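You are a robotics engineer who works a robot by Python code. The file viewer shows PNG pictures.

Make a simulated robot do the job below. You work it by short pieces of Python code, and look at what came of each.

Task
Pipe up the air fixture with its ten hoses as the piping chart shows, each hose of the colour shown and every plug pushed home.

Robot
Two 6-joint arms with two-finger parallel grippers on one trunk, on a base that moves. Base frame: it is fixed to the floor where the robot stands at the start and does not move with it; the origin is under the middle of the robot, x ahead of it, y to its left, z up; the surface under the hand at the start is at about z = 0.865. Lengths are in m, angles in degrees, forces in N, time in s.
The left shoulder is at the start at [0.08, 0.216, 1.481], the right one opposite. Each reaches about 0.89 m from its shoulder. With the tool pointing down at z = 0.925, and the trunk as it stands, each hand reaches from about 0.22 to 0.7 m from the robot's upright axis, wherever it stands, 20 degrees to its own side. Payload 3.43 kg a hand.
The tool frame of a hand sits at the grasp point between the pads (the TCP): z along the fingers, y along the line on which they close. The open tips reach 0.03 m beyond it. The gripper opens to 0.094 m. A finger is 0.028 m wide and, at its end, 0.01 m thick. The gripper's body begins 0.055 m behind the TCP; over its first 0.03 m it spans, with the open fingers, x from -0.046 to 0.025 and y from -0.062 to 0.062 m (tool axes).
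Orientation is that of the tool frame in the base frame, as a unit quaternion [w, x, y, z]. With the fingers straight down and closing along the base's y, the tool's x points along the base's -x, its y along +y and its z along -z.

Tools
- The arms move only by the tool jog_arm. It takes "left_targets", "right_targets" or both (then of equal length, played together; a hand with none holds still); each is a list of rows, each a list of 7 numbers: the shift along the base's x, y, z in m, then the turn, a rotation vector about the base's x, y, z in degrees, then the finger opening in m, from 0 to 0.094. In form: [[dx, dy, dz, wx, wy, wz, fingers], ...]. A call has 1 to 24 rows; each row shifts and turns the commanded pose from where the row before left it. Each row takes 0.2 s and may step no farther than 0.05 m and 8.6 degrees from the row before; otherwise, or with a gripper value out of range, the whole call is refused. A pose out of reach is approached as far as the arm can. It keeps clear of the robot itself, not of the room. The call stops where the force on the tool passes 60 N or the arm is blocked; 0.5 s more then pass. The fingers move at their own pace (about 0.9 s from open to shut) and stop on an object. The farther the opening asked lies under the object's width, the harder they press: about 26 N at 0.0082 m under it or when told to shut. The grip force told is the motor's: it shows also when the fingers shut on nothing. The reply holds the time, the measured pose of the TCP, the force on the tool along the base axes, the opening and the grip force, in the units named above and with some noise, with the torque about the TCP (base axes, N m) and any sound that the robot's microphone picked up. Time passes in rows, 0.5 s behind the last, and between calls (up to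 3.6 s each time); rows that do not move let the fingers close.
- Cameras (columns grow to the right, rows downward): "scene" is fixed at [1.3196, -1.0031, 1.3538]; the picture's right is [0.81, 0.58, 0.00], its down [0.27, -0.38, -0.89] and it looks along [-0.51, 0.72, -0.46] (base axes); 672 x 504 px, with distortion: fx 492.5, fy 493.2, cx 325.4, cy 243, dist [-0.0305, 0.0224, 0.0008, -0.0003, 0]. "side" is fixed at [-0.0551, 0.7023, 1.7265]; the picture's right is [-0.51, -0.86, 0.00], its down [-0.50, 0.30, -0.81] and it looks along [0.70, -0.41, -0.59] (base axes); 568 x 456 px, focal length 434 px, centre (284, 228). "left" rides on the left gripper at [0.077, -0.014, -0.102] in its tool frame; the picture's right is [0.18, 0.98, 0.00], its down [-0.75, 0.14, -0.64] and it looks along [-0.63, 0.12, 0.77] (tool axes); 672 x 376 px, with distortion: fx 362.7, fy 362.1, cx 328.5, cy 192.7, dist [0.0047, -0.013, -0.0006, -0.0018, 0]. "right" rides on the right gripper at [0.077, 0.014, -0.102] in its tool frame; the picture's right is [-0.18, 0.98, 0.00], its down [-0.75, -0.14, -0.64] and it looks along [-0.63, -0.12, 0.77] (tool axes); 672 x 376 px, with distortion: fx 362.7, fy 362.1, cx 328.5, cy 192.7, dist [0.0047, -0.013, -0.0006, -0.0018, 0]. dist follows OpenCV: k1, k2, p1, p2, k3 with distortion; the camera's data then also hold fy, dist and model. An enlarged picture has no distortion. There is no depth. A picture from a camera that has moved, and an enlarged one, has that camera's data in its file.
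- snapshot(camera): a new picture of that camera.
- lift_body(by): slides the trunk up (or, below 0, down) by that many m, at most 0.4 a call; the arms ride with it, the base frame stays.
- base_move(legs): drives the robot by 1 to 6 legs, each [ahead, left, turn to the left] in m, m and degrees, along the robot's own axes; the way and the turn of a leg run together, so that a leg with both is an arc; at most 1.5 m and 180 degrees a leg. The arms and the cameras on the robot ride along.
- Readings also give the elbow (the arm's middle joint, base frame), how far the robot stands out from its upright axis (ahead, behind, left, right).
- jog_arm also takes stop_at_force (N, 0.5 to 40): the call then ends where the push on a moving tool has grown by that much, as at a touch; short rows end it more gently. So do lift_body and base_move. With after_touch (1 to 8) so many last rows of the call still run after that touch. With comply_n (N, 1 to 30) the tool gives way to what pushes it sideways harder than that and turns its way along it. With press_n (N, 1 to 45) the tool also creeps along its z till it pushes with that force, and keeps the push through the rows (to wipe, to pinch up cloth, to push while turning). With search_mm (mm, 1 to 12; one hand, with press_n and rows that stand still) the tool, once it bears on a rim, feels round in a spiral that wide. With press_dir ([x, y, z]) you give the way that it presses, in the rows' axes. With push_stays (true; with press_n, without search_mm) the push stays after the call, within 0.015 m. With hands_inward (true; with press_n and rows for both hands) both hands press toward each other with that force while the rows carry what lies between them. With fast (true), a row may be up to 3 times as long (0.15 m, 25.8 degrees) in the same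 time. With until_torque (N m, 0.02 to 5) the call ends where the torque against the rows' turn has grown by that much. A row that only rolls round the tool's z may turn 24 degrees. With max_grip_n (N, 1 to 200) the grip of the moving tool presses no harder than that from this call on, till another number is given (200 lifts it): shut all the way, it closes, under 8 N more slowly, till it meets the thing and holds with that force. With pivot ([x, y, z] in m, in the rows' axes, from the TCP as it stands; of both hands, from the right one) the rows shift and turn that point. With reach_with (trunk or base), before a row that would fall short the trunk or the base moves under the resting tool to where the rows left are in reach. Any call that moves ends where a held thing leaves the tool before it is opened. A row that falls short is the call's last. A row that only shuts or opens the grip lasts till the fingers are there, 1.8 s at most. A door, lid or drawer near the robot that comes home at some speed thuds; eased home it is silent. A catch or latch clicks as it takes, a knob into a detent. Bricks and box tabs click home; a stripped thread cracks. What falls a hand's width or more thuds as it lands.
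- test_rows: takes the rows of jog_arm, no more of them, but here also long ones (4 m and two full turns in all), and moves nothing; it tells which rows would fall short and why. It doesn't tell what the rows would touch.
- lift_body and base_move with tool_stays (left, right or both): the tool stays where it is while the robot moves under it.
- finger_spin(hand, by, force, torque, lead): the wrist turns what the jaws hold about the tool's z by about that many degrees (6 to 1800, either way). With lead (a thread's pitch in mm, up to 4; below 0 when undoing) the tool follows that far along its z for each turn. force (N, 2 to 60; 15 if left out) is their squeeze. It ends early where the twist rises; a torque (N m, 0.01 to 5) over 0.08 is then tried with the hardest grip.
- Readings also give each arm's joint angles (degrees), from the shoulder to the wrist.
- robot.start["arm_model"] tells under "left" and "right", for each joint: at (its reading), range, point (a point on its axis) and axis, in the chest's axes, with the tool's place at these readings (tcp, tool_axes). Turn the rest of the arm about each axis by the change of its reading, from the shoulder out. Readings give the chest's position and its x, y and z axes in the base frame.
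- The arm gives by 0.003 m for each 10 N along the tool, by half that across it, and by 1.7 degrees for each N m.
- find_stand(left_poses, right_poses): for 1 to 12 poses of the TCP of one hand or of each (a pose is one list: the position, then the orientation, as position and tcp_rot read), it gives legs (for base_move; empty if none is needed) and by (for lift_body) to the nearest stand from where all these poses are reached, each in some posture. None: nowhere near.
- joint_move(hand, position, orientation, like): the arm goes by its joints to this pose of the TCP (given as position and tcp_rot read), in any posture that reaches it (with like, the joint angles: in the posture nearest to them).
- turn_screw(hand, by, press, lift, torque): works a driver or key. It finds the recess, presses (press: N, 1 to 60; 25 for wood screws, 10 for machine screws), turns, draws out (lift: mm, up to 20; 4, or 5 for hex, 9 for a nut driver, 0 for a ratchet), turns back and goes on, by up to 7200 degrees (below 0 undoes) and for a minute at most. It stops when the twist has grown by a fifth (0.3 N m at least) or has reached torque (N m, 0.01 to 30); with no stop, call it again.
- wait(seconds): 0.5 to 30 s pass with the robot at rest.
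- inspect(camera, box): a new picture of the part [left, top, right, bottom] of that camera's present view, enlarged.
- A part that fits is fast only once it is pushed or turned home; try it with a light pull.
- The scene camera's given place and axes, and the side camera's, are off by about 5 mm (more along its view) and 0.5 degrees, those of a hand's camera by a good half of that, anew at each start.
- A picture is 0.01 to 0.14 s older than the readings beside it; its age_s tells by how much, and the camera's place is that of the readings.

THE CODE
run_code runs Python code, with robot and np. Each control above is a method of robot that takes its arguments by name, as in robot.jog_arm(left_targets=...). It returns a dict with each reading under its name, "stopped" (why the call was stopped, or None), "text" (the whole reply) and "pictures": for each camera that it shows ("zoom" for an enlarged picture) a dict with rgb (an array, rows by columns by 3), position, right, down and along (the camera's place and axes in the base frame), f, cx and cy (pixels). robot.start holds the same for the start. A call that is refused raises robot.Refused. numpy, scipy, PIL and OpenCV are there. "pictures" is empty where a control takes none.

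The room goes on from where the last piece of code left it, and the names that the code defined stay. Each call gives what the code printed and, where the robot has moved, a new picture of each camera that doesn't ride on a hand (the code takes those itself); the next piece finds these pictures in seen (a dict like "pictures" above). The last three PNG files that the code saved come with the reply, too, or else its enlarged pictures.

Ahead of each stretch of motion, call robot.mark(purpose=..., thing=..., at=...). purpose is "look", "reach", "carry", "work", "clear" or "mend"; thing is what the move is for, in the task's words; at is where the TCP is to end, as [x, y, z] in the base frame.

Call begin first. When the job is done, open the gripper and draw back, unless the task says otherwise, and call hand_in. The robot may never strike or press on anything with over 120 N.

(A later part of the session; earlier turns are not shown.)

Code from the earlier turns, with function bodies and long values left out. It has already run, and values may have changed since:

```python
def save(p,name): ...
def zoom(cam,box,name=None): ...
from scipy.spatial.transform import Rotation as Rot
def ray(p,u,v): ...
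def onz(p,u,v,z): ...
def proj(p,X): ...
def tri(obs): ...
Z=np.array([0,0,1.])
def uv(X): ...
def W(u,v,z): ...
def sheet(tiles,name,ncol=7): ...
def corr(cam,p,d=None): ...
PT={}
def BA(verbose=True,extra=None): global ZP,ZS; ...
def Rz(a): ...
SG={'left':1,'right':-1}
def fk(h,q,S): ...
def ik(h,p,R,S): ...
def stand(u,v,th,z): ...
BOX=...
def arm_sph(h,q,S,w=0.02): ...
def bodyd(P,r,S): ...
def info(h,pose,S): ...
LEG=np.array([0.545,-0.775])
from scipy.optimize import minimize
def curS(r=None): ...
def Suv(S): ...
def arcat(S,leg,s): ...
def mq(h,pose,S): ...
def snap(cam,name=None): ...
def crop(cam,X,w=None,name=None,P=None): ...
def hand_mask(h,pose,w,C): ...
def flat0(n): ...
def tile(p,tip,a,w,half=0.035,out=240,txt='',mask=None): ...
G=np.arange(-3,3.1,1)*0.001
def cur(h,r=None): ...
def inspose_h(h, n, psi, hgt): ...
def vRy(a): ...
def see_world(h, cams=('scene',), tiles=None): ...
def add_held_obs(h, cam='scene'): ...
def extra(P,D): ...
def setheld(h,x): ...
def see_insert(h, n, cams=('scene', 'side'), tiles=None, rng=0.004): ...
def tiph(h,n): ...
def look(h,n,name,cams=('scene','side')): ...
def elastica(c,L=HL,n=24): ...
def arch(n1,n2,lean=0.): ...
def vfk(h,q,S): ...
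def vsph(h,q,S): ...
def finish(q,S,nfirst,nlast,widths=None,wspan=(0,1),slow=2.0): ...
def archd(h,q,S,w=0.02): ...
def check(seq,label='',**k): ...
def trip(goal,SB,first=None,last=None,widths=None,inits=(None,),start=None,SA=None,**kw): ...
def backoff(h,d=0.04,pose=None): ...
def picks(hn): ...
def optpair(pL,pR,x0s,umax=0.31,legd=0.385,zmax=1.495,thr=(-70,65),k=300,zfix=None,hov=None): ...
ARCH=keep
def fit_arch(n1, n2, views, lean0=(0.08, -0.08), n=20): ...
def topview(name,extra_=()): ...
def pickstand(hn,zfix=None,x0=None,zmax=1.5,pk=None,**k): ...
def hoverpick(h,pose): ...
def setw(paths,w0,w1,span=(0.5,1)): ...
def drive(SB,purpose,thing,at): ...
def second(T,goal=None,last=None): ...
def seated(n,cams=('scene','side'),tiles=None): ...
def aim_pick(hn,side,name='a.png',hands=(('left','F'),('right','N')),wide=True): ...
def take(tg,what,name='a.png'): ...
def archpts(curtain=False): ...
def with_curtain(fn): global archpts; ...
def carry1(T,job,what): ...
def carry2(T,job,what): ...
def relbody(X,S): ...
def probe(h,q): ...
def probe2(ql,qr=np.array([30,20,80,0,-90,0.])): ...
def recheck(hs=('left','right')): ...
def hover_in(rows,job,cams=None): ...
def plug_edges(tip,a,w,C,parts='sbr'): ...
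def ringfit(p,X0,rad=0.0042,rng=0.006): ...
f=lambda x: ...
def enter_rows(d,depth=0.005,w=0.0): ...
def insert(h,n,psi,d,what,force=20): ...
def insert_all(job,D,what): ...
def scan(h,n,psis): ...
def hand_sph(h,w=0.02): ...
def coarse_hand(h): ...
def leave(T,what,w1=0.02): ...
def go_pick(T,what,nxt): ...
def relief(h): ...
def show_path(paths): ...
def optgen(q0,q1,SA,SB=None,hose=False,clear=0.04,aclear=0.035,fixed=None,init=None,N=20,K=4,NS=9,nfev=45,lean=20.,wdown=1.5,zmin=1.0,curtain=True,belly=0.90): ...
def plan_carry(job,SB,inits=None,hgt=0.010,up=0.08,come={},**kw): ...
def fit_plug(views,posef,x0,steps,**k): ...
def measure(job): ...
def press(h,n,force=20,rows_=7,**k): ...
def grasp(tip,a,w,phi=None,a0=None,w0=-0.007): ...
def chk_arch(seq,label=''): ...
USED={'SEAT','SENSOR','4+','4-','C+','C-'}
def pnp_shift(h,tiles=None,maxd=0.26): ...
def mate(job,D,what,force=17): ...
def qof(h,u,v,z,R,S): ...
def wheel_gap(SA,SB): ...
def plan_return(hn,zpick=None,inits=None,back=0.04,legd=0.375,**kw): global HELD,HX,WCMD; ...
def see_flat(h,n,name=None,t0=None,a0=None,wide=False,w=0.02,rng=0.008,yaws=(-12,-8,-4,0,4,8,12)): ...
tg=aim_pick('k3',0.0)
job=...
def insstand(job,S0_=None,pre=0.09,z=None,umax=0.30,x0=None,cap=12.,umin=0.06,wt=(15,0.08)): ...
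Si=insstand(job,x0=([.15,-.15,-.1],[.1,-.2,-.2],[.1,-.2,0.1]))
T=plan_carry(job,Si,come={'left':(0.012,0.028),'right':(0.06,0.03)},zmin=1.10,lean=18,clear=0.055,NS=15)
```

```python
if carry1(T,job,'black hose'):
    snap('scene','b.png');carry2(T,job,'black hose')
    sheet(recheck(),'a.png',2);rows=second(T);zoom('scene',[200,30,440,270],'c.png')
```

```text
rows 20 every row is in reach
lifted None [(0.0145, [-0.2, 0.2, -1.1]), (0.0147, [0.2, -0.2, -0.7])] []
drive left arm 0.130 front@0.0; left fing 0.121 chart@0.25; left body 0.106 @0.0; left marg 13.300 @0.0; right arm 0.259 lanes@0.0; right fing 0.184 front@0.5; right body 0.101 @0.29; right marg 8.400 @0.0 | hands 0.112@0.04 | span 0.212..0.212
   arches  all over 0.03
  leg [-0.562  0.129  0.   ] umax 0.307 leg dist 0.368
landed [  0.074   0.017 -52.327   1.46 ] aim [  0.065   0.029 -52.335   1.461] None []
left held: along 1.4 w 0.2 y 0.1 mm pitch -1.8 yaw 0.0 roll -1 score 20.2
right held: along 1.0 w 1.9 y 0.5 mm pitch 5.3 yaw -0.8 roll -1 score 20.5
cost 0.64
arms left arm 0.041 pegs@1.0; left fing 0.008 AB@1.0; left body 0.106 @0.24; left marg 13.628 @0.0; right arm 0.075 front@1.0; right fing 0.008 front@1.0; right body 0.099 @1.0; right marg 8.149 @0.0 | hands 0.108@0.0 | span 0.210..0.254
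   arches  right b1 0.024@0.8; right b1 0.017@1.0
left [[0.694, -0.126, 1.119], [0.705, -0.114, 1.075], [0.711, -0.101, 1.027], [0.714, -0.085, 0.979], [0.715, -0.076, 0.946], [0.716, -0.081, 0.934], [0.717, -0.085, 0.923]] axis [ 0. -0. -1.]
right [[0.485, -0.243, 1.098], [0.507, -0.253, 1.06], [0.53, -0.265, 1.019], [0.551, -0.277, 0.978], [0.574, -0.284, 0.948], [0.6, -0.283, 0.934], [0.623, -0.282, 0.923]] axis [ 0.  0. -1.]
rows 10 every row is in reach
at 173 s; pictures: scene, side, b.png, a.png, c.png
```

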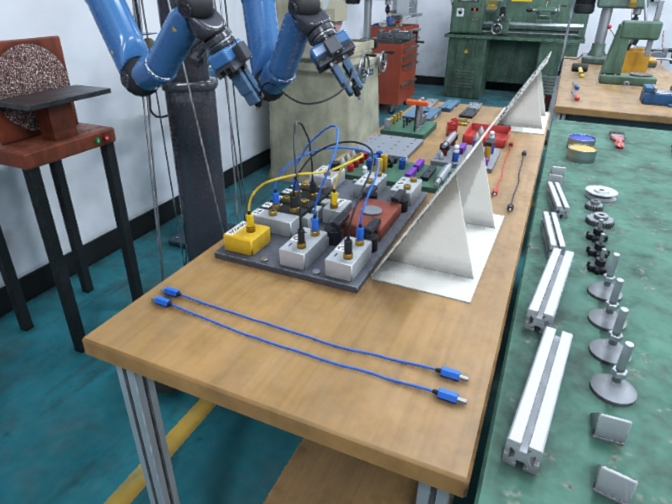

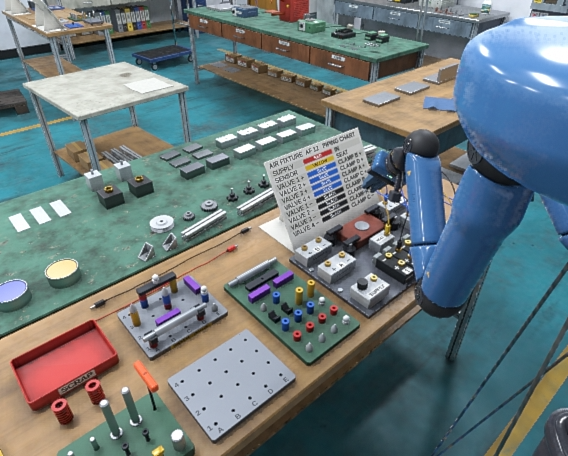

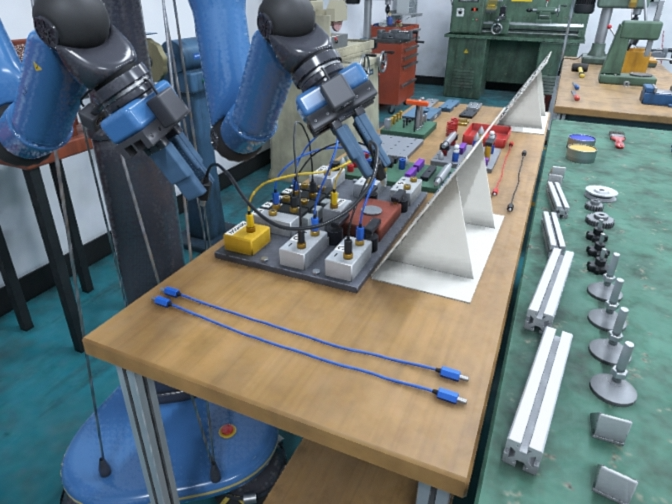

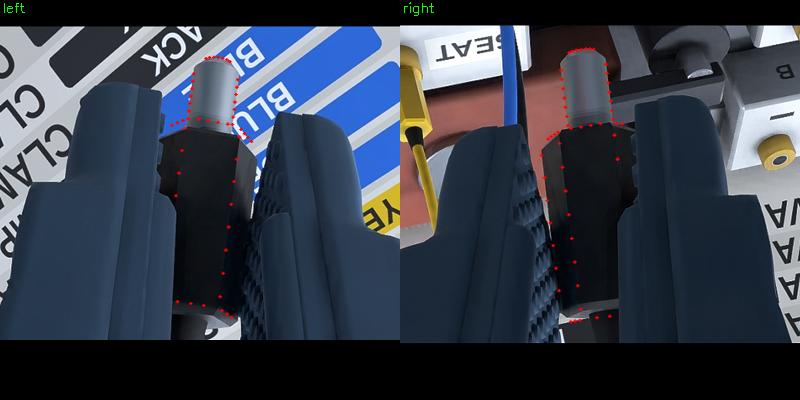

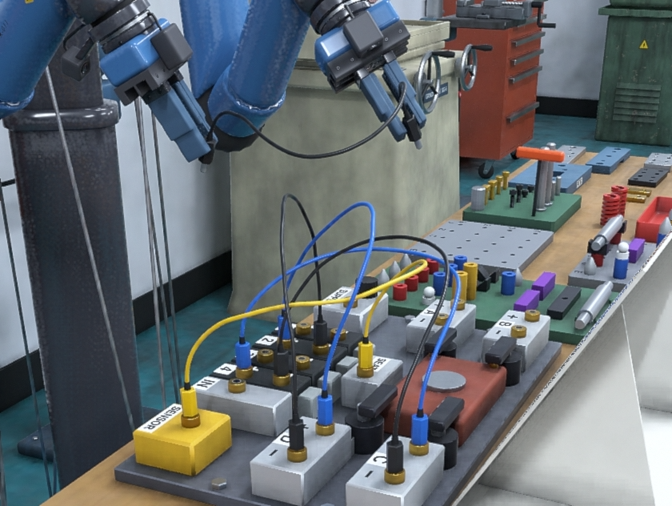

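```python
D=hover_in(rows,job)
print(D)
```

```text
hover None [(0.0145, [0.7, -0.2, -0.5]), (0.0146, [0.0, -0.3, -0.6])] []
   outline fit [0.8 1. ] -> [-0.9  2.7] 2.0
left A- left: ring 0.82 [-0.4  1.6] plug 23 [-0. -0.] ok | scene: ring 0.88 [0.  0.2] plug 21 [-0.6 -0.3] ok | side: ring 0.15 [0. 0.] plug 0 [0. 0.] NO 
   tip-socket (u,v,z) mm [-0.5   1.91  9.77] sd [0.28 0.81 0.35] by readings [-0.3  2.7  9.3] resid 0.7
   outline fit [0.2 0. ] -> [1.5 0.6] 22.3
right 3- right: ring 0.88 [1.6 0.2] plug 21 [0.2 0.3] ok | scene: ring 0.79 [0. 0.] plug 19 [-1.6 -0.6] ok | side: ring 0.91 [ 0.  -0.2] plug 15 [-3.2  2.9] NO 
   tip-socket (u,v,z) mm [-0.3  -1.27 10.72] sd [0.39 0.2  0.33] by readings [ 1.5 -1.5 10.5] resid 0.6
{'left': array([-0.0008,  0.0018,  0.0098]), 'right': array([-0.0001, -0.0013,  0.0107])}
at 175 s; pictures: scene, side, a.png, b.png, c.png
```

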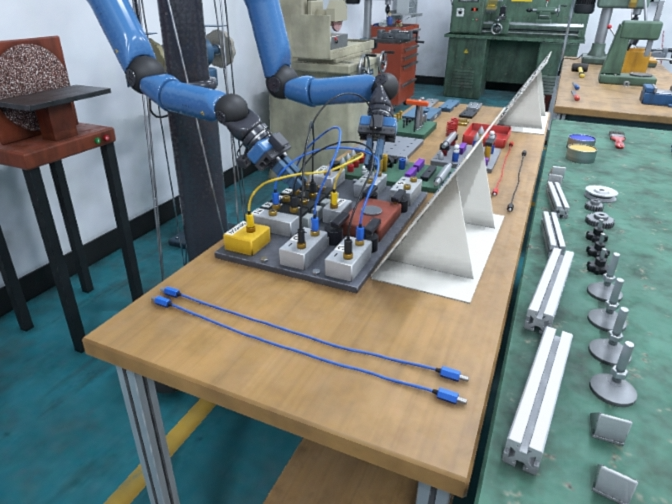

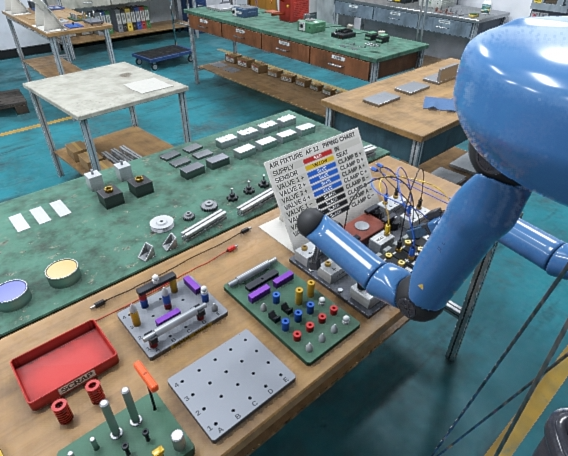

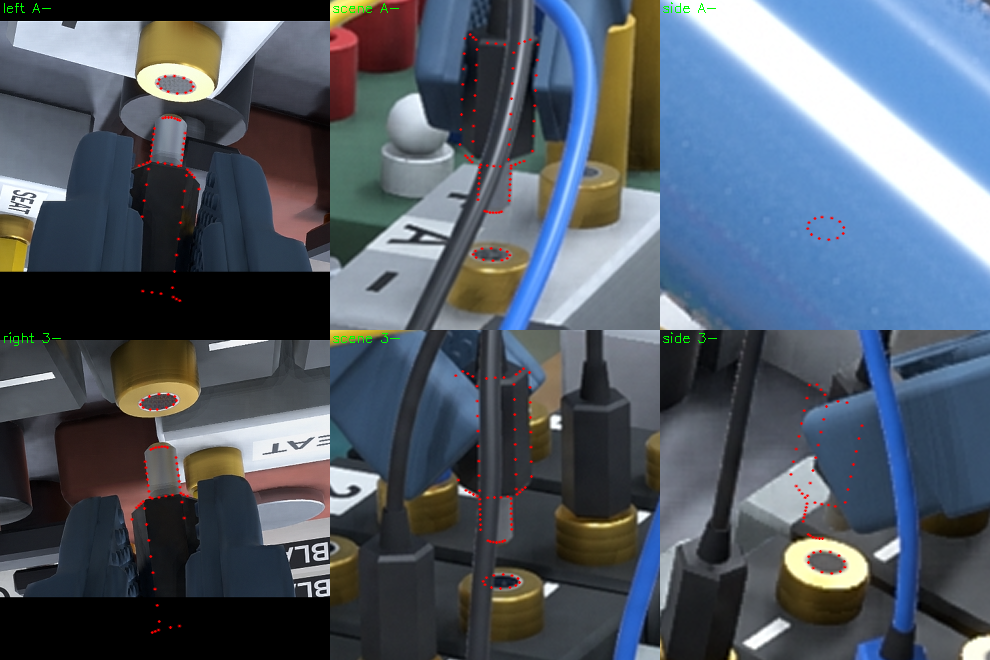

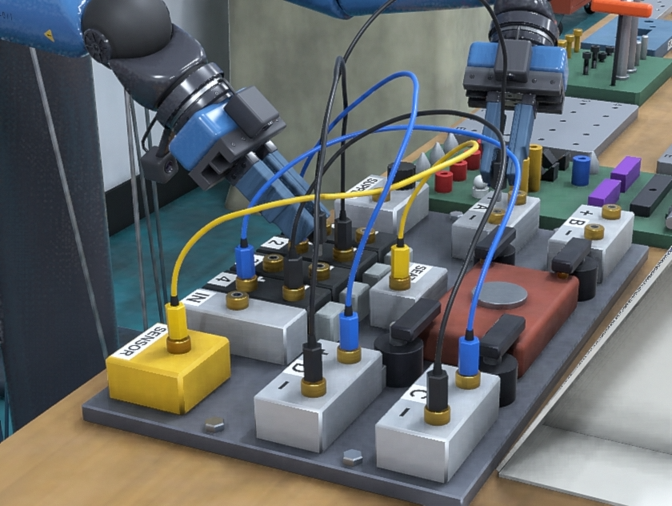

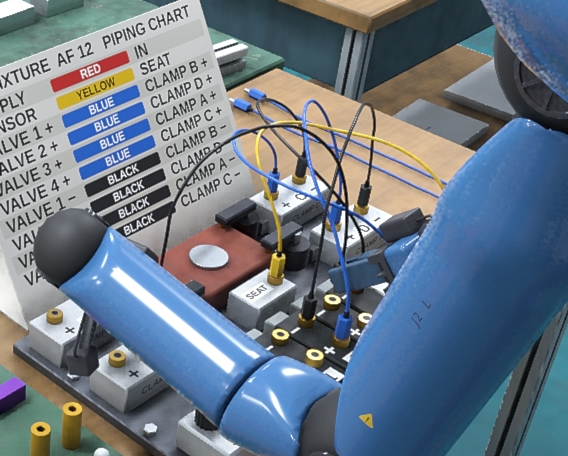

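```python
import inspect
for h,(n,ps) in job.items():
    d,sd=pnp_shift(h); print(h,np.round(tiph(h,n),1),np.round(tiph(h,n)+uv(d)*1000,1),np.round(uv(D[h])*1000,1))
```

```text
left pnp ['A-', 'B-', 'B+'] shift [-0.3 -0.3  0.8] sd [0.42 0.5  0.34] resid 0.4
left [-0.3  2.7  9.3] [-0.5  2.4 10.1] [-0.5  1.9  9.8]
right pnp ['IN', '3-', '1-'] shift [-1.6  0.4 -0.1] sd [0.43 0.22 0.27] resid 1.4
right [ 1.5 -1.5 10.5] [-0.1 -1.1 10.4] [-0.3 -1.3 10.7]
at 175 s; pictures: 1147_zoom.png, 1148_zoom.png, 1149_zoom.png
```

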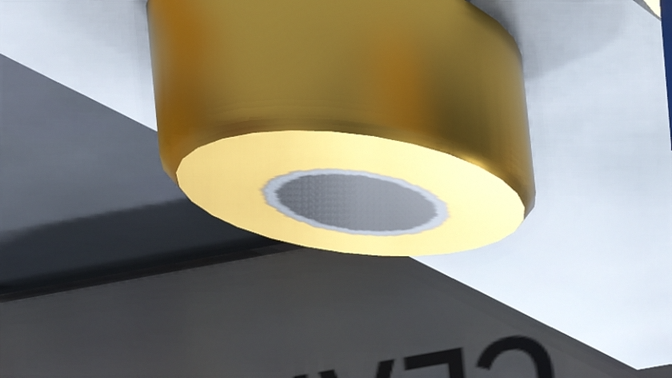

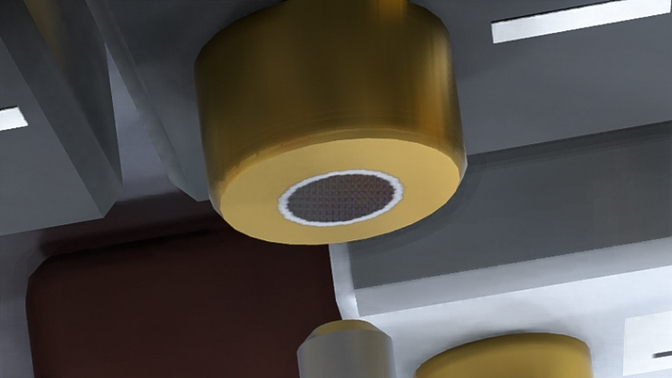

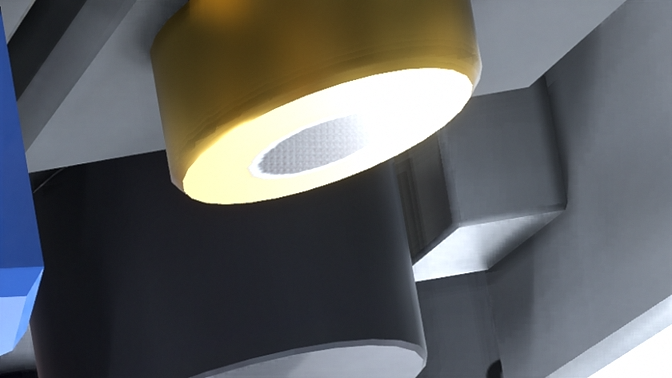

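```python
D['left']=W(-0.0005,0.0021,0.0099); D['right']=W(-0.0002,-0.0012,0.0106)
mate(job,D,'black hose')
```

```text
left entered: depth -2.3 F [ 1.8 -0.3  1.9]
right entered: depth -3.2 F [-0.1 -1.7  3.2]
left A- pressed: sank -8.6 F [-1.6, -0.8, 9.7] [] None
NOT DONE
at 178 s; pictures: scene, side, a.png
```

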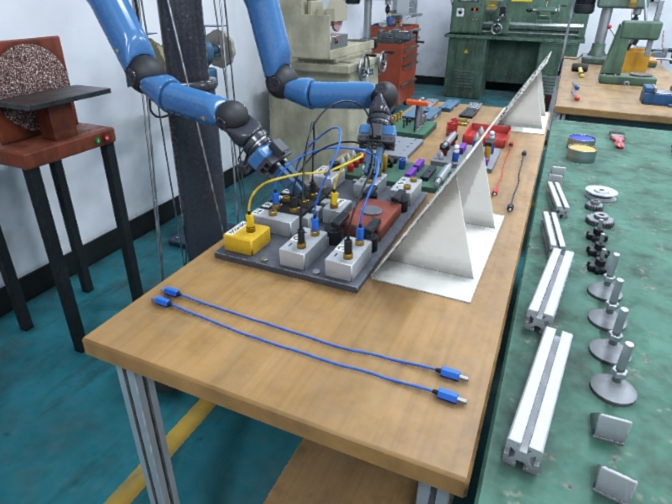

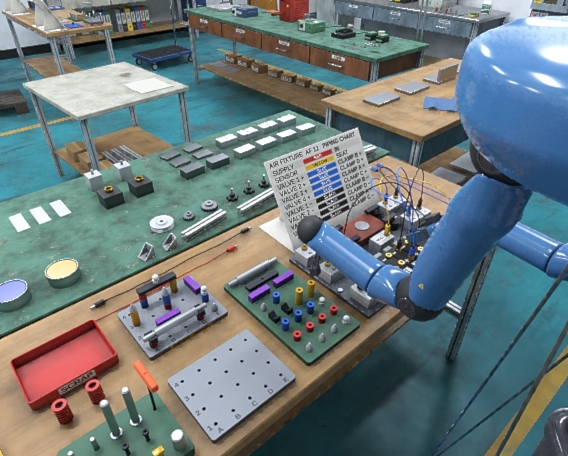

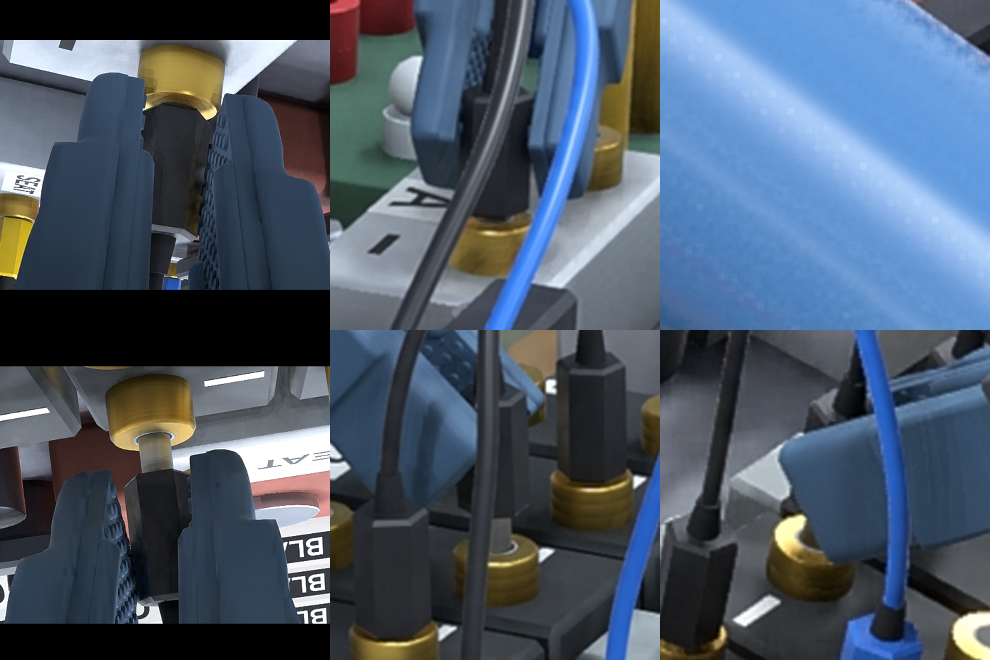

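```python
robot.mark(purpose='work',thing='black hose plug into A-',at=[float(a) for a in cur('left')[0]-[0,0,0.001]])
ok=press('left','A-',19,4)
if ok:
    USED.add('A-')
    robot.mark(purpose='work',thing='black hose plug into 3-',at=[float(a) for a in cur('right')[0]-[0,0,0.009]])
    ok=press('right','3-',18,7)
    if ok: USED.add('3-')
sheet(sum([look(h,n,None) for h,(n,ps) in job.items()],[]),'a.png',3);print(ok)
```

```text
left A- pressed: sank -1.2 F [-1.6, -0.1, 18.5] ['heard: snap'] None
right 3- pressed: sank -10.0 F [-0.3, -1.3, 15.5] ['heard: snap'] None
True
at 181 s; pictures: scene, side, a.png
```

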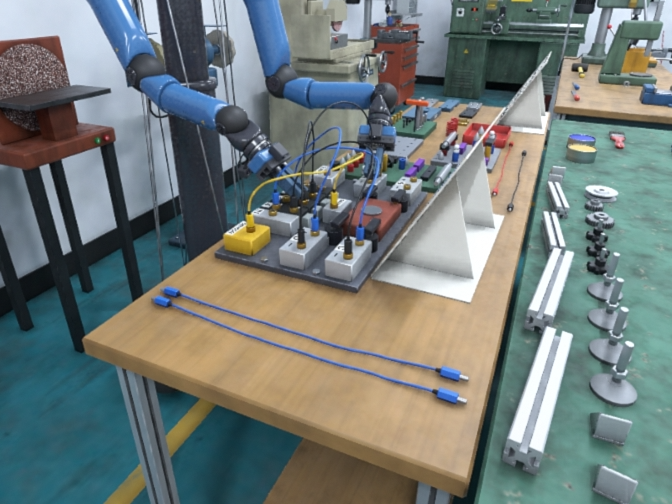

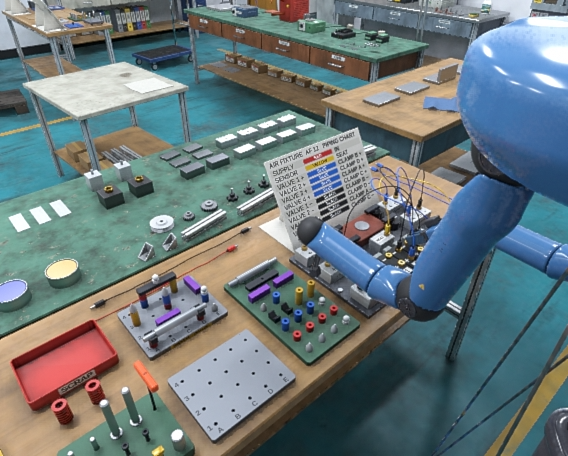

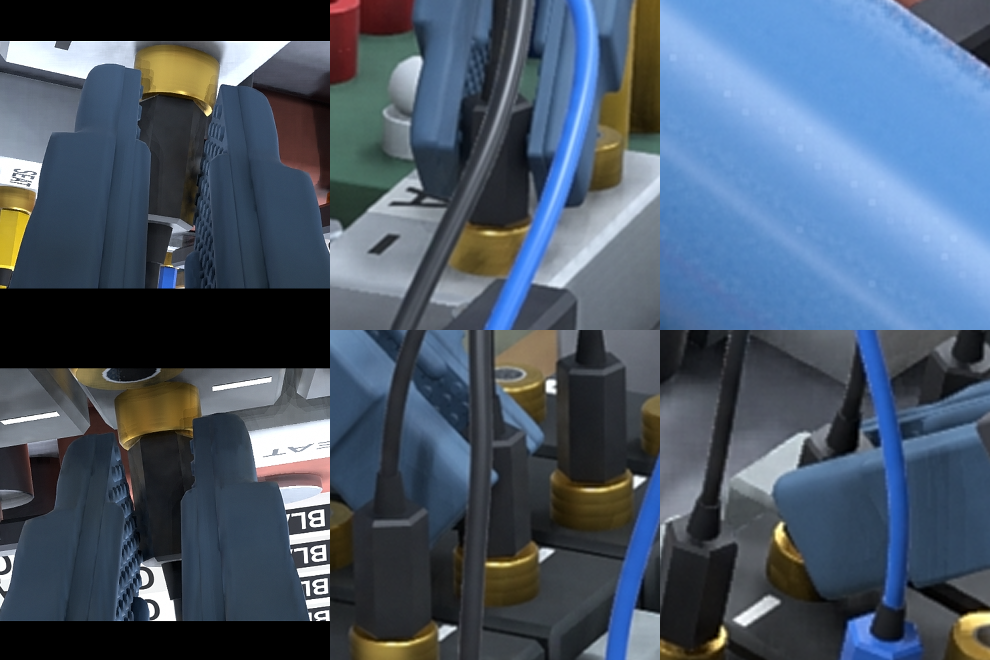

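```python
a=zoom('scene',[200,90,420,280],'a.png');b=zoom('side',[320,130,490,276],'b.png')
```

```text
at 181 s; pictures: a.png, b.png
```

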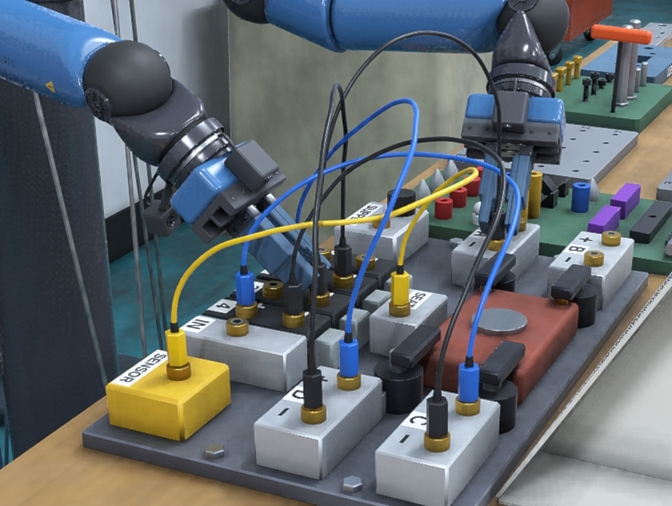

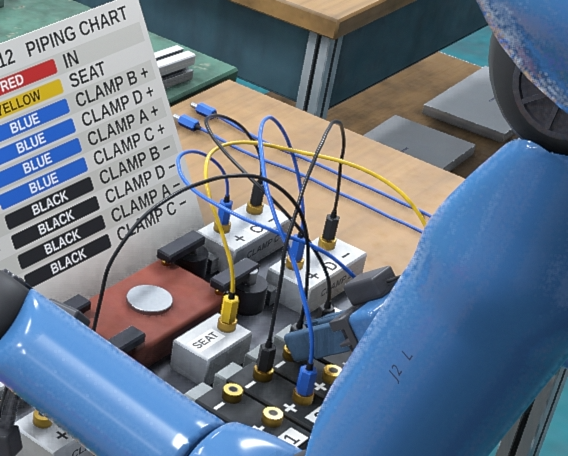

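```python
ARCH['k3']=fit_arch('3-','A-',[(corr('scene',a),[(320,230),(322,170),(352,78),(380,48),(420,33),(460,44),(490,78),(499,130)]),(corr('side',b),[(303,230),(285,198),(255,180),(215,172),(180,178),(145,205),(118,243),(100,290),(94,325)])],lean0=(0.02,-0.02))
a1=zoom('scene',[460,130,572,214],'a.png');b1=zoom('side',[180,205,275,281],'b.png');b2=zoom('side',[45,265,140,341],'c.png')
```

```text
3- A- cost 26.3 [[0.623, -0.282, 0.949], [0.624, -0.279, 0.995], [0.625, -0.27, 1.04], [0.631, -0.249, 1.082], [0.649, -0.221, 1.113], [0.68, -0.189, 1.124], [0.707, -0.155, 1.109], [0.716, -0.122, 1.079], [0.717, -0.096, 1.04], [0.716, -0.085, 0.995], [0.717, -0.085, 0.949]]
at 181 s; pictures: a.png, b.png, c.png
```

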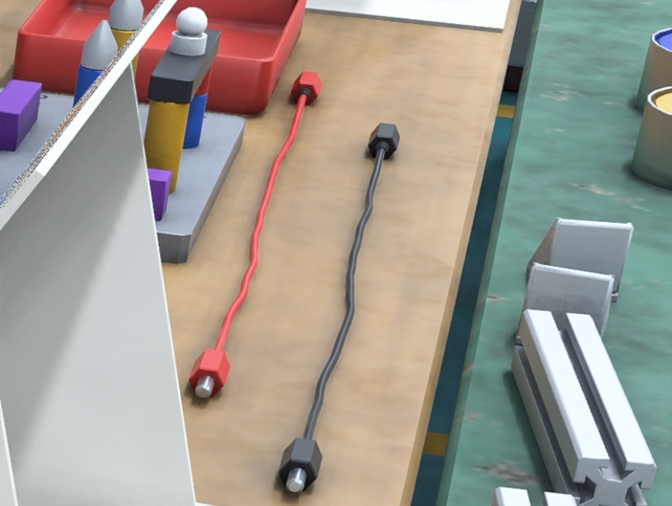

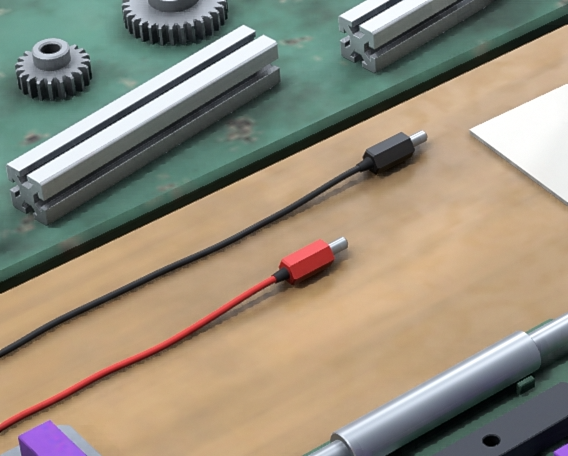

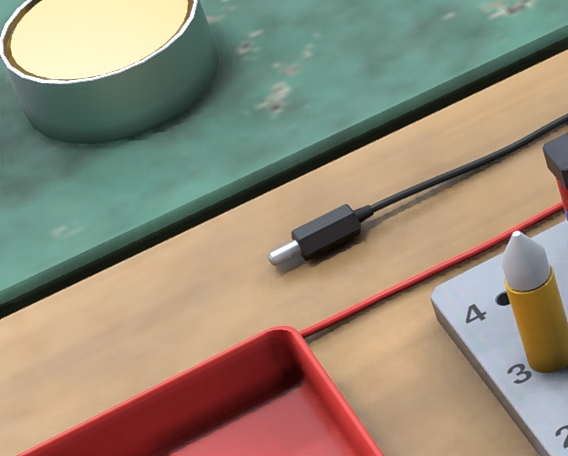

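```python
A1,B1,B2=corr('scene',a1),corr('side',b1),corr('side',b2)
def show(n,obs):
    X,e=tri(obs);print(n,np.round(uv(X),4),np.round(e*1000,1),[np.round(uv(onz(*o,ZP))[:2],4) for o in obs]);return X
show('k4Nt',[(A1,294.5,485),(B1,426,135)])
show('k4Nr',[(A1,309,436),(B1,358,168)])
show('rNt',[(A1,203.5,390.5),(B1,346,241.5)])
show('rNr',[(A1,219,350),(B1,274,279)])
show('k4Fr',[(A1,381,154),(B2,373,208)])
print('k4Ft',uv(onz(B2,271,259.5,ZP)))
print('rFr',uv(onz(A1,302.5,101,ZP)),'rF body',uv(onz(A1,305,90,ZP)))
print('master corner',uv(onz(B2,433,297,0.865)),uv(onz(A1,244,120,0.865)),uv(onz(A1,190,236,0.865)),uv(onz(A1,186,262,0.85)))
print('tray',uv(onz(B2,290,328,0.88)),uv(onz(A1,265,113,0.85)),uv(onz(A1,302,38,0.85)))
print('table edge',uv(onz(A1,403,500,0.85)),uv(onz(A1,505,60,0.85)),'sheet',uv(onz(B1,470,130,0.85)),uv(onz(B1,568,205,0.85)),uv(onz(B1,568,85,0.85)))
print(BOX)
```

```text
k4Nt [ 1.0619 -0.0096  0.8579] [0.2 0.2] [array([ 1.062 , -0.0086]), array([ 1.0619, -0.0098])]
k4Nr [1.0609 0.0404 0.8603] [1.5 1.5] [array([1.0616, 0.0502]), array([1.0619, 0.0386])]
rNt [1.0118 0.084  0.858 ] [0.3 0.3] [array([1.012 , 0.0857]), array([1.0119, 0.0837])]
rNr [1.0109 0.133  0.8597] [1.5 1.5] [array([1.0114, 0.1417]), array([1.0109, 0.1318])]
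k4Fr [1.0527 0.5033 0.8568] [0.5 0.5] [array([1.0525, 0.4989]), array([1.0525, 0.5035])]
k4Ft [1.0514 0.5519 0.8576]
rFr [1.0003 0.5897 0.8576] rF body [0.999  0.6148 0.8576]
master corner [0.9731 0.5077 0.865 ] [0.9758 0.5078 0.865 ] [0.9772 0.283  0.865 ] [0.9771 0.286  0.85  ]
tray [0.981  0.5652 0.88  ] [0.9811 0.5816 0.85  ] [0.9819 0.7678 0.85  ]
table edge [1.1049 0.0132 0.85  ] [1.1047 0.7686 0.85  ] sheet [ 1.0576 -0.0383  0.85  ] [ 0.9651 -0.0346  0.85  ] [ 1.0553 -0.111   0.85  ]
{'table': ([0.488, -0.83, 0.8], [1.108, 1.6, 0.85]), 'plate': ([0.515, -0.525, 0.85], [0.85, 0.015, 0.863]), 'front': ([0.53, -0.495, 0.85], [0.665, -0.02, 0.9135]), 'knob': ([0.575, -0.05, 0.85], [0.61, -0.015, 0.93]), 'seat': ([0.675, -0.3, 0.85], [0.72, -0.21, 0.9135]), 'CD': ([0.69, -0.505, 0.85], [0.84, -0.395, 0.9135]), 'AB': ([0.69, -0.115, 0.85], [0.84, -0.005, 0.9135]), 'headsR': ([0.7, -0.385, 0.85], [0.83, -0.31, 0.938]), 'headsL': ([0.7, -0.2, 0.85], [0.83, -0.125, 0.938]), 'work': ([0.71, -0.33, 0.85], [0.82, -0.18, 0.915]), 'pegs': ([0.53, 0.04, 0.85], [0.86, 0.26, 0.928]), 'master': ([0.785, 0.275, 0.85], [0.98, 0.505, 0.952]), 'tray': ([0.825, 0.565, 0.85], [0.985, 0.8, 0.89]), 'chartback': ([0.9, -0.45, 0.85], [1.05, -0.025, 0.856]), 'tools': ([0.52, 0.55, 0.85], [0.8, 0.8, 0.96]), 'green': ([1.13, -2, 0], [2, 2, 0.87]), 'lanes': ([0.51, -0.72, 0.85], [1.085, -0.65, 0.866])}
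at 181 s; pictures: none, as the robot has not moved
```

```python
s=snap('scene');p=zoom('scene',[60,180,340,390],'a.png');p=zoom('side',[368,296,568,456],'b.png')
```

```text
at 181 s; pictures: a.png, b.png
```

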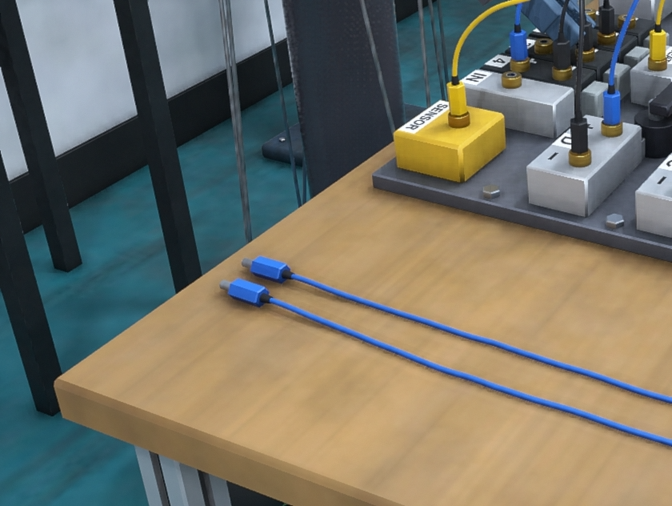

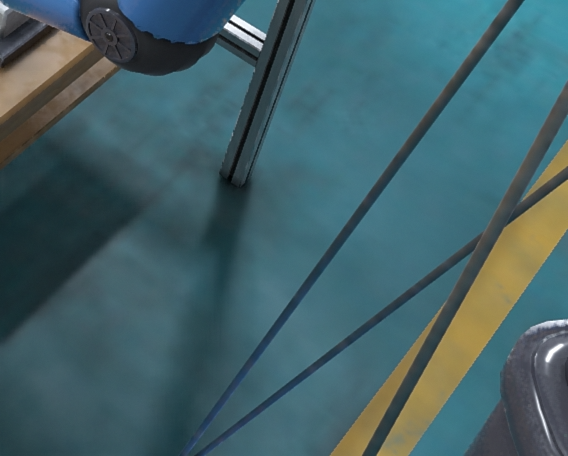

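```python
print(robot.start['text'][:1500])
p=zoom('side',[268,336,418,456],'a.png');pc=corr('side',p)
P=snap('side');Pc=corr('side',P)
for q in [(345,448),(385,425),(400,440),(375,450)]:
    print(q,[np.round(uv(onz(Pc,*q,z)),3) for z in (0,0.3,0.5)])
for X in [(0.3,0.26,0),(0.55,0.26,0),(0.55,0.46,0),(0.55,0.06,0),(0.68,0.26,0.2),(0.68,-0.5,0.2)]: print(X,proj(Pc,W(*X)))
save(snap('left'),'b.png');save(snap('right'),'c.png')
```

```text
time_s: 0.0
left_position: [0.5002, 0.1788, 1.0001]
left_tcp_rot: [0.001, 0.001, 1.0, 0.0]
left_contact_force: [0.4, -0.2, -0.2]
left_wrist_torque: [0.01, -0.01, 0.01]
left_width: 0.0936
left_grasp_force: 0.2
left_joint angles: [-5.1, 11.9, 0.0, 97.6, 0.0, -109.5, 5.1]
left_elbow: [0.1909, 0.2076, 1.1344]
right_position: [0.6216, -0.2285, 1.0971]
right_tcp_rot: [-0.001, 0.0, 1.0, 0.0]
right_contact_force: [-0.9, -0.8, -0.4]
right_wrist_torque: [-0.01, -0.03, 0.01]
right_width: 0.094
right_grasp_force: 0.2
right_joint angles: [1.4, 34.7, 0.0, 79.9, 0.0, -114.6, -1.4]
right_elbow: [0.3162, -0.2216, 1.2026]
trunk travel left (down, up): [-0.812, 0.028]
robot x, y, heading: [-0.0021, -0.0011, -0.1]
stands out: [0.667, 0.332, 0.304, 0.305]
chest position: [-0.0001, 0.0014, 1.4805]
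chest axes: [[1.0, 0.0, -0.0003], [0.0, 1.0, 0.0], [0.0003, 0.0, 1.0]]
(345, 448) [array([ 0.589, -0.069,  0.   ]), array([0.5  , 0.065, 0.3  ]), array([0.441, 0.154, 0.5  ])]
(385, 425) [array([ 0.544, -0.267,  0.   ]), array([ 0.463, -0.098,  0.3  ]), array([0.409, 0.014, 0.5  ])]
(400, 440) [array([ 0.464, -0.261,  0.   ]), array([ 0.397, -0.094,  0.3  ]), array([0.352, 0.018, 0.5  ])]
(375, 450) [array([ 0.505, -0.153,  0.   ]), array([ 0.43 , -0.004,  0.3  ]), array([0.381, 0.095, 0.5  ])]
(0.3, 0.26, 0) [[342.5785 583.7817]]
(0.55, 0.26, 0) [[290.1674 517.2867]]
(0.55, 0.46, 0) [[244.8909 562.3815]]
(0.55, 0.06, 0) [[329.5382 478.0738]]
(0.68, 0.26, 0.2) [[265.4939 460.915 ]]
(0.68, -0.5, 0.2) [[399.7643 344.4802]]
at 181 s; pictures: a.png, b.png, c.png
```

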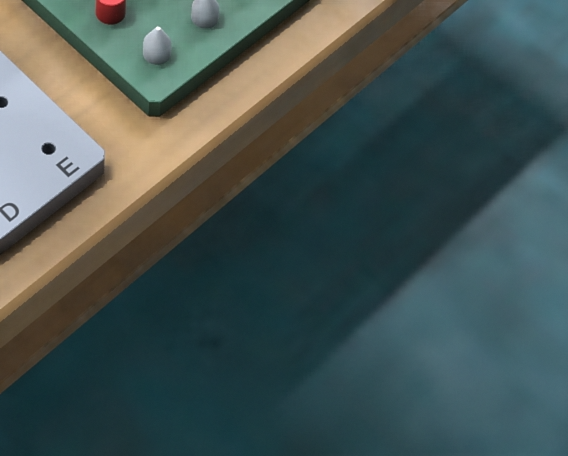

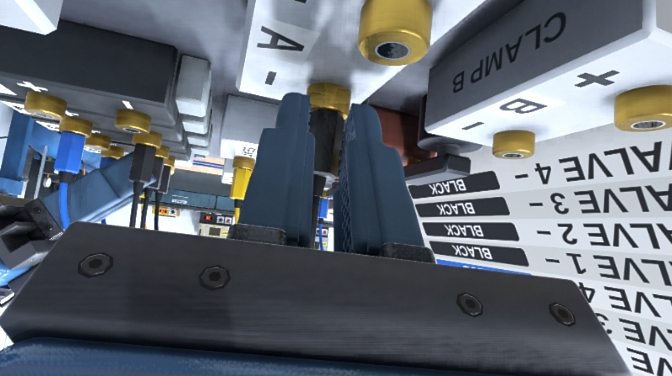

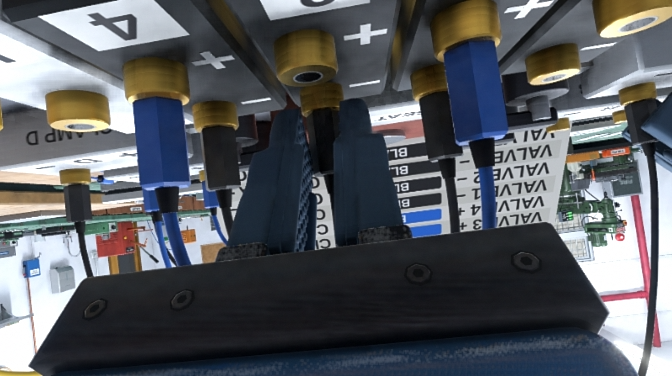

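```python
for v in (0.1,0.2,0.3,0.4,0.5,0.6,0.7): print(v,[np.round(proj(Pc,W(0.53,v,z))[0]).tolist() for z in (0.5,0.6,0.68,0.75)])
S_=snap('scene');Sc=corr('scene',S_)
print('table far-left end?',[np.round(uv(onz(Sc,*q,0.85)),2) for q in [(553,98),(549,120),(400,95),(420,88)]])
PT['k4Nt']=W(1.0619,-0.0098,ZP);PT['k4Nr']=W(1.0614,0.0386,ZP);PT['k4Ft']=W(1.0514,0.5519,ZP);PT['k4Fr']=W(1.0526,0.5035,ZP)
PT['rNt']=W(1.0119,0.0837,ZP);PT['rNr']=W(1.0111,0.132,ZP);PT['rFr']=W(1.0003,0.594,ZP);PT['rFt']=W(0.9985,0.642,ZP)
pk=picks('k4')
for u in (0.32,0.34,0.36,0.38):
  for z in (1.15,1.2,1.25,1.3,1.35):
    S=stand(u,0.265,0,z);print(u,z,'|',info('left',pk['left'],S),'|',info('right',pk['right'],S))
p=zoom('scene',[380,50,580,200],'a.png');p=zoom('side',[140,336,290,456],'b.png')
```

```text
0.1 [[335.0, 414.0], [338.0, 395.0], [340.0, 378.0], [342.0, 362.0]]
0.2 [[312.0, 435.0], [313.0, 416.0], [314.0, 399.0], [315.0, 384.0]]
0.3 [[286.0, 458.0], [286.0, 439.0], [286.0, 423.0], [286.0, 407.0]]
0.4 [[258.0, 483.0], [256.0, 465.0], [255.0, 449.0], [254.0, 433.0]]
0.5 [[227.0, 511.0], [223.0, 493.0], [221.0, 477.0], [218.0, 462.0]]
0.6 [[193.0, 541.0], [187.0, 524.0], [182.0, 509.0], [178.0, 495.0]]
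0.7 [[155.0, 575.0], [147.0, 559.0], [140.0, 545.0], [133.0, 531.0]]
table far-left end? [array([1.1 , 1.65, 0.85]), array([1.11, 1.11, 0.85]), array([0.36, 1.36, 0.85]), array([0.4 , 1.61, 0.85])]
0.32 1.15 | [ -11   68   23  -48 -100  -83] m=1 env master 0.011 body 0.116 | [-10  70  21 -43 -98 -84] m=-1 env table 0.047 body 0.116
0.32 1.2 | unreach | unreach
0.32 1.25 | unreach | unreach
0.32 1.3 | unreach | unreach
0.32 1.35 | unreach | unreach
0.34 1.15 | [ -11   59   42  -49 -106  -90] m=9 env master -0.015 body 0.115 | [ -11   60   41  -44 -105  -91] m=10 env pegs 0.016 body 0.115
0.34 1.2 | [ -11   59   33  -48 -100  -83] m=11 env master 0.010 body 0.115 | [-11  60  33 -43 -99 -85] m=11 env table 0.047 body 0.115
0.34 1.25 | unreach | unreach
0.34 1.3 | unreach | unreach
0.34 1.35 | unreach | unreach
0.36 1.15 | [ -11   54   53  -51 -110  -94] m=5 env master -0.040 body 0.114 | [ -11   55   52  -45 -110  -95] m=5 env pegs -0.015 body 0.114
0.36 1.2 | [ -11   52   46  -49 -105  -88] m=10 env master -0.006 body 0.114 | [ -11   53   46  -44 -104  -89] m=11 env pegs 0.026 body 0.114
0.36 1.25 | [-11  53  36 -47 -99 -80] m=14 env master 0.015 body 0.114 | [-11  54  37 -43 -97 -83] m=15 env table 0.047 body 0.114
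0.36 1.3 | unreach | unreach
0.36 1.35 | unreach | unreach
0.38 1.15 | [ -12   49   61  -52 -113  -97] m=2 env master -0.060 body 0.113 | [ -11   51   61  -47 -113  -98] m=2 env pegs -0.039 body 0.113
0.38 1.2 | [ -12   47   56  -50 -108  -91] m=7 env master -0.025 body 0.113 | [ -11   49   56  -45 -108  -92] m=7 env pegs -0.000 body 0.113
0.38 1.25 | [ -12   47   48  -48 -103  -85] m=12 env master 0.004 body 0.113 | [ -11   48   49  -43 -102  -86] m=13 env pegs 0.041 body 0.113
0.38 1.3 | [-12  49  35 -47 -95 -76] m=13 env master 0.022 body 0.113 | [-11  49  37 -42 -94 -79] m=15 env table 0.047 body 0.113
0.38 1.35 | unreach | unreach
at 181 s; pictures: a.png, b.png
```

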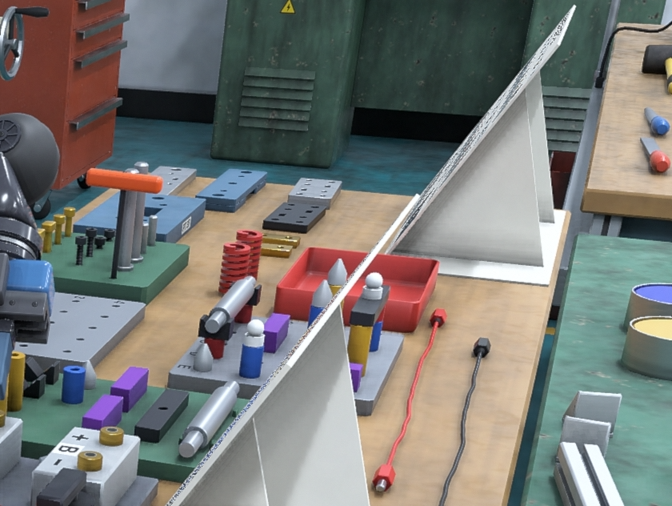

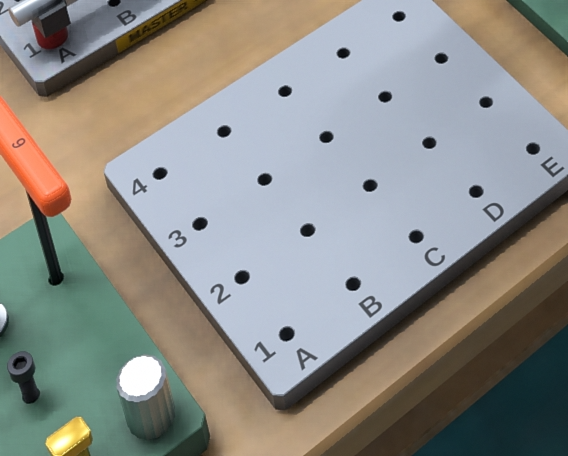

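```python
def p7(pose):
    q=Rot.from_matrix(pose[1]).as_quat();return [float(x) for x in pose[0]]+[float(q[3]),float(q[0]),float(q[1]),float(q[2])]
r=robot.find_stand(left_poses=[p7(pk['left'])],right_poses=[p7(pk['right'])]);print(r['text'])
S=curS()
for leg in (r.get('legs') or []): S=arcat(S,leg,1.0);print(np.round(Suv(S),3))
p=zoom('scene',[40,0,400,270],'a.png');p=zoom('side',[348,256,568,456],'b.png')
```

```text
legs: None
by: None
at 181 s; pictures: scene, side, a.png, b.png
```

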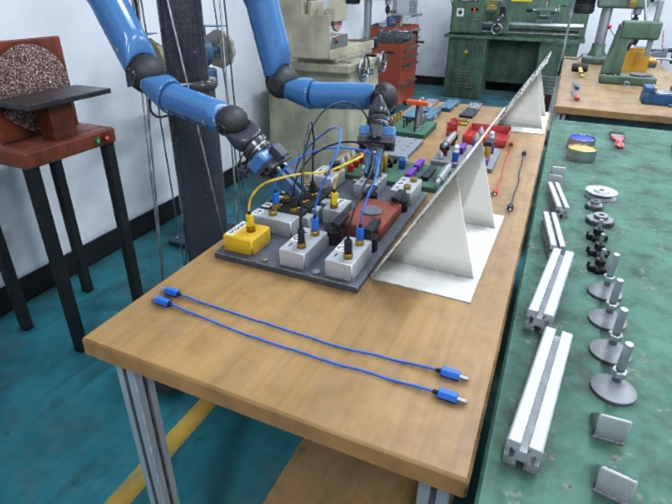

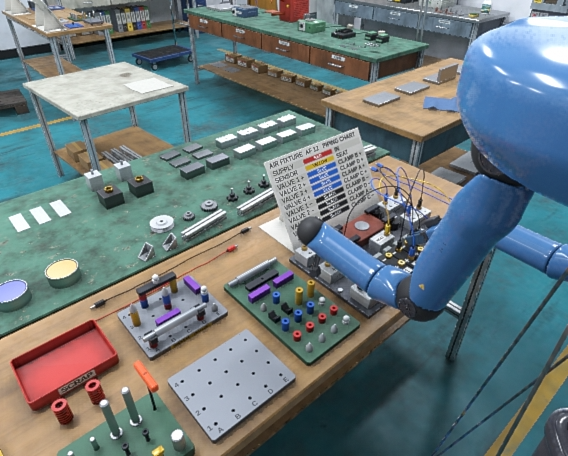

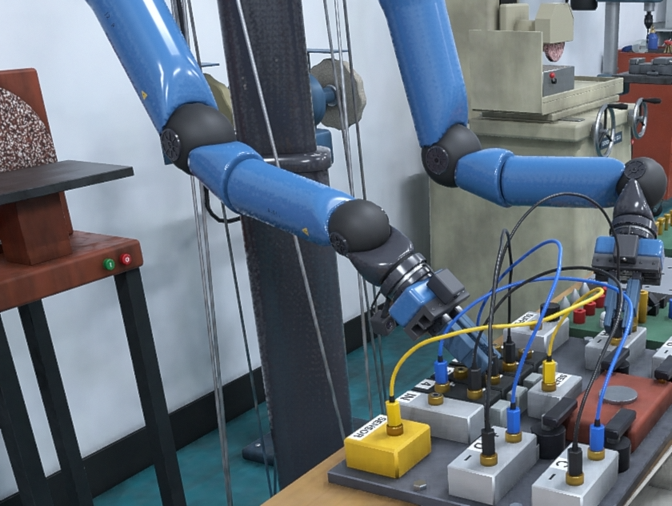

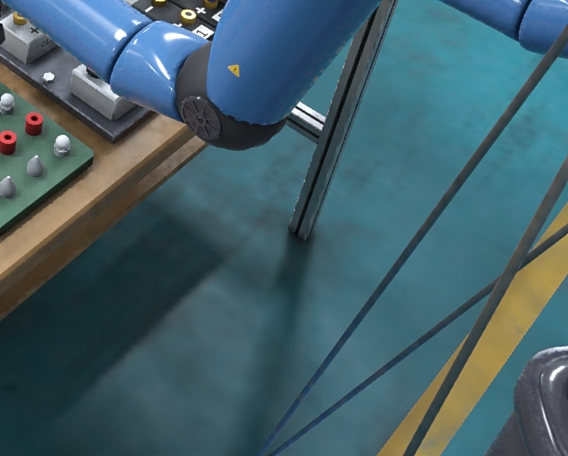

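```python
pa=corr('scene',zoom('scene',[40,0,400,270]));pb=corr('side',zoom('side',[348,256,568,456]));S=curS()
def rob(X): return (X-[S[0],S[1],0])@Rz(S[2])
for z in (0.05,0.15,0.25,0.35): print(z,np.round(rob(onz(pb,250,474,z)),3))
def plane(p,a,b):
    o,r1=ray(p,*a);_,r2=ray(p,*b);n=np.cross(r1,r2);return n/np.linalg.norm(n),o
def line(P1,P2,zs):
    out=[]
    for z in zs:
        X=np.linalg.solve(np.array([P1[0],P2[0],Z]),[P1[0]@P1[1],P2[0]@P2[1],z]);out.append(np.round(rob(X),3).tolist())
    return out
SC={'front':((240,0),(345,440)),'l1':((190,180),(230,500)),'l2':((222,200),(275,490)),'r1':((333,20),(385,410)),'r2':((345,20),(372,300))}
SD={'A':((568,25),(262,456)),'B':((568,228),(272,456)),'C':((568,165),(410,456))}
for k,v in SC.items():
    for j,w in SD.items(): print(k,j,line(plane(pa,*v),plane(pb,*w),(0.2,0.85,1.5)))
# mast silhouette
for q in [(245,250),(335,250),(262,440),(350,440)]:
    o,r=ray(pa,*q);o=rob(o);r=r@Rz(S[2]);t=-(o[1])/r[1];print(q,np.round(o+r*t,3),np.round(r,2))
```

```text
0.05 [0.357 0.045 0.05 ]
0.15 [0.303 0.067 0.15 ]
0.25 [0.25 0.09 0.25]
0.35 [0.196 0.112 0.35 ]
front A [[0.218, 0.119, 0.2], [0.204, 0.042, 0.85], [0.19, -0.036, 1.5]]
front B [[0.239, 0.12, 0.2], [0.107, 0.036, 0.85], [-0.026, -0.048, 1.5]]
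front C [[-0.067, 0.102, 0.2], [0.056, 0.033, 0.85], [0.178, -0.036, 1.5]]
l1 A [[0.558, -0.109, 0.2], [0.416, -0.101, 0.85], [0.274, -0.092, 1.5]]
l1 B [[0.464, -0.121, 0.2], [0.253, -0.12, 0.85], [0.041, -0.119, 1.5]]
l1 C [[0.313, -0.139, 0.2], [0.29, -0.116, 0.85], [0.267, -0.093, 1.5]]
l2 A [[0.434, -0.026, 0.2], [0.348, -0.055, 0.85], [0.261, -0.083, 1.5]]
l2 B [[0.381, -0.032, 0.2], [0.206, -0.07, 0.85], [0.03, -0.108, 1.5]]
l2 C [[0.178, -0.053, 0.2], [0.216, -0.069, 0.85], [0.254, -0.084, 1.5]]
r1 A [[0.155, 0.161, 0.2], [0.07, 0.131, 0.85], [-0.016, 0.102, 1.5]]
r1 B [[0.202, 0.16, 0.2], [0.016, 0.133, 0.85], [-0.17, 0.106, 1.5]]
r1 C [[-0.173, 0.17, 0.2], [-0.107, 0.136, 0.85], [-0.04, 0.103, 1.5]]
r2 A [[0.188, 0.139, 0.2], [0.066, 0.134, 0.85], [-0.056, 0.129, 1.5]]
r2 B [[0.223, 0.137, 0.2], [0.013, 0.136, 0.85], [-0.197, 0.135, 1.5]]
r2 C [[-0.145, 0.152, 0.2], [-0.115, 0.141, 0.85], [-0.084, 0.131, 1.5]]
(245, 250) [0.859 0.    1.159] [-0.97 -0.08 -0.25]
(335, 250) [7.764 0.    2.945] [-0.97  0.01 -0.25]
(262, 440) [0.952 0.    1.033] [-0.9  -0.08 -0.43]
(350, 440) [11.899  0.     6.378] [-0.9   0.01 -0.44]
at 181 s; pictures: 1205_zoom.png, 1206_zoom.png
```

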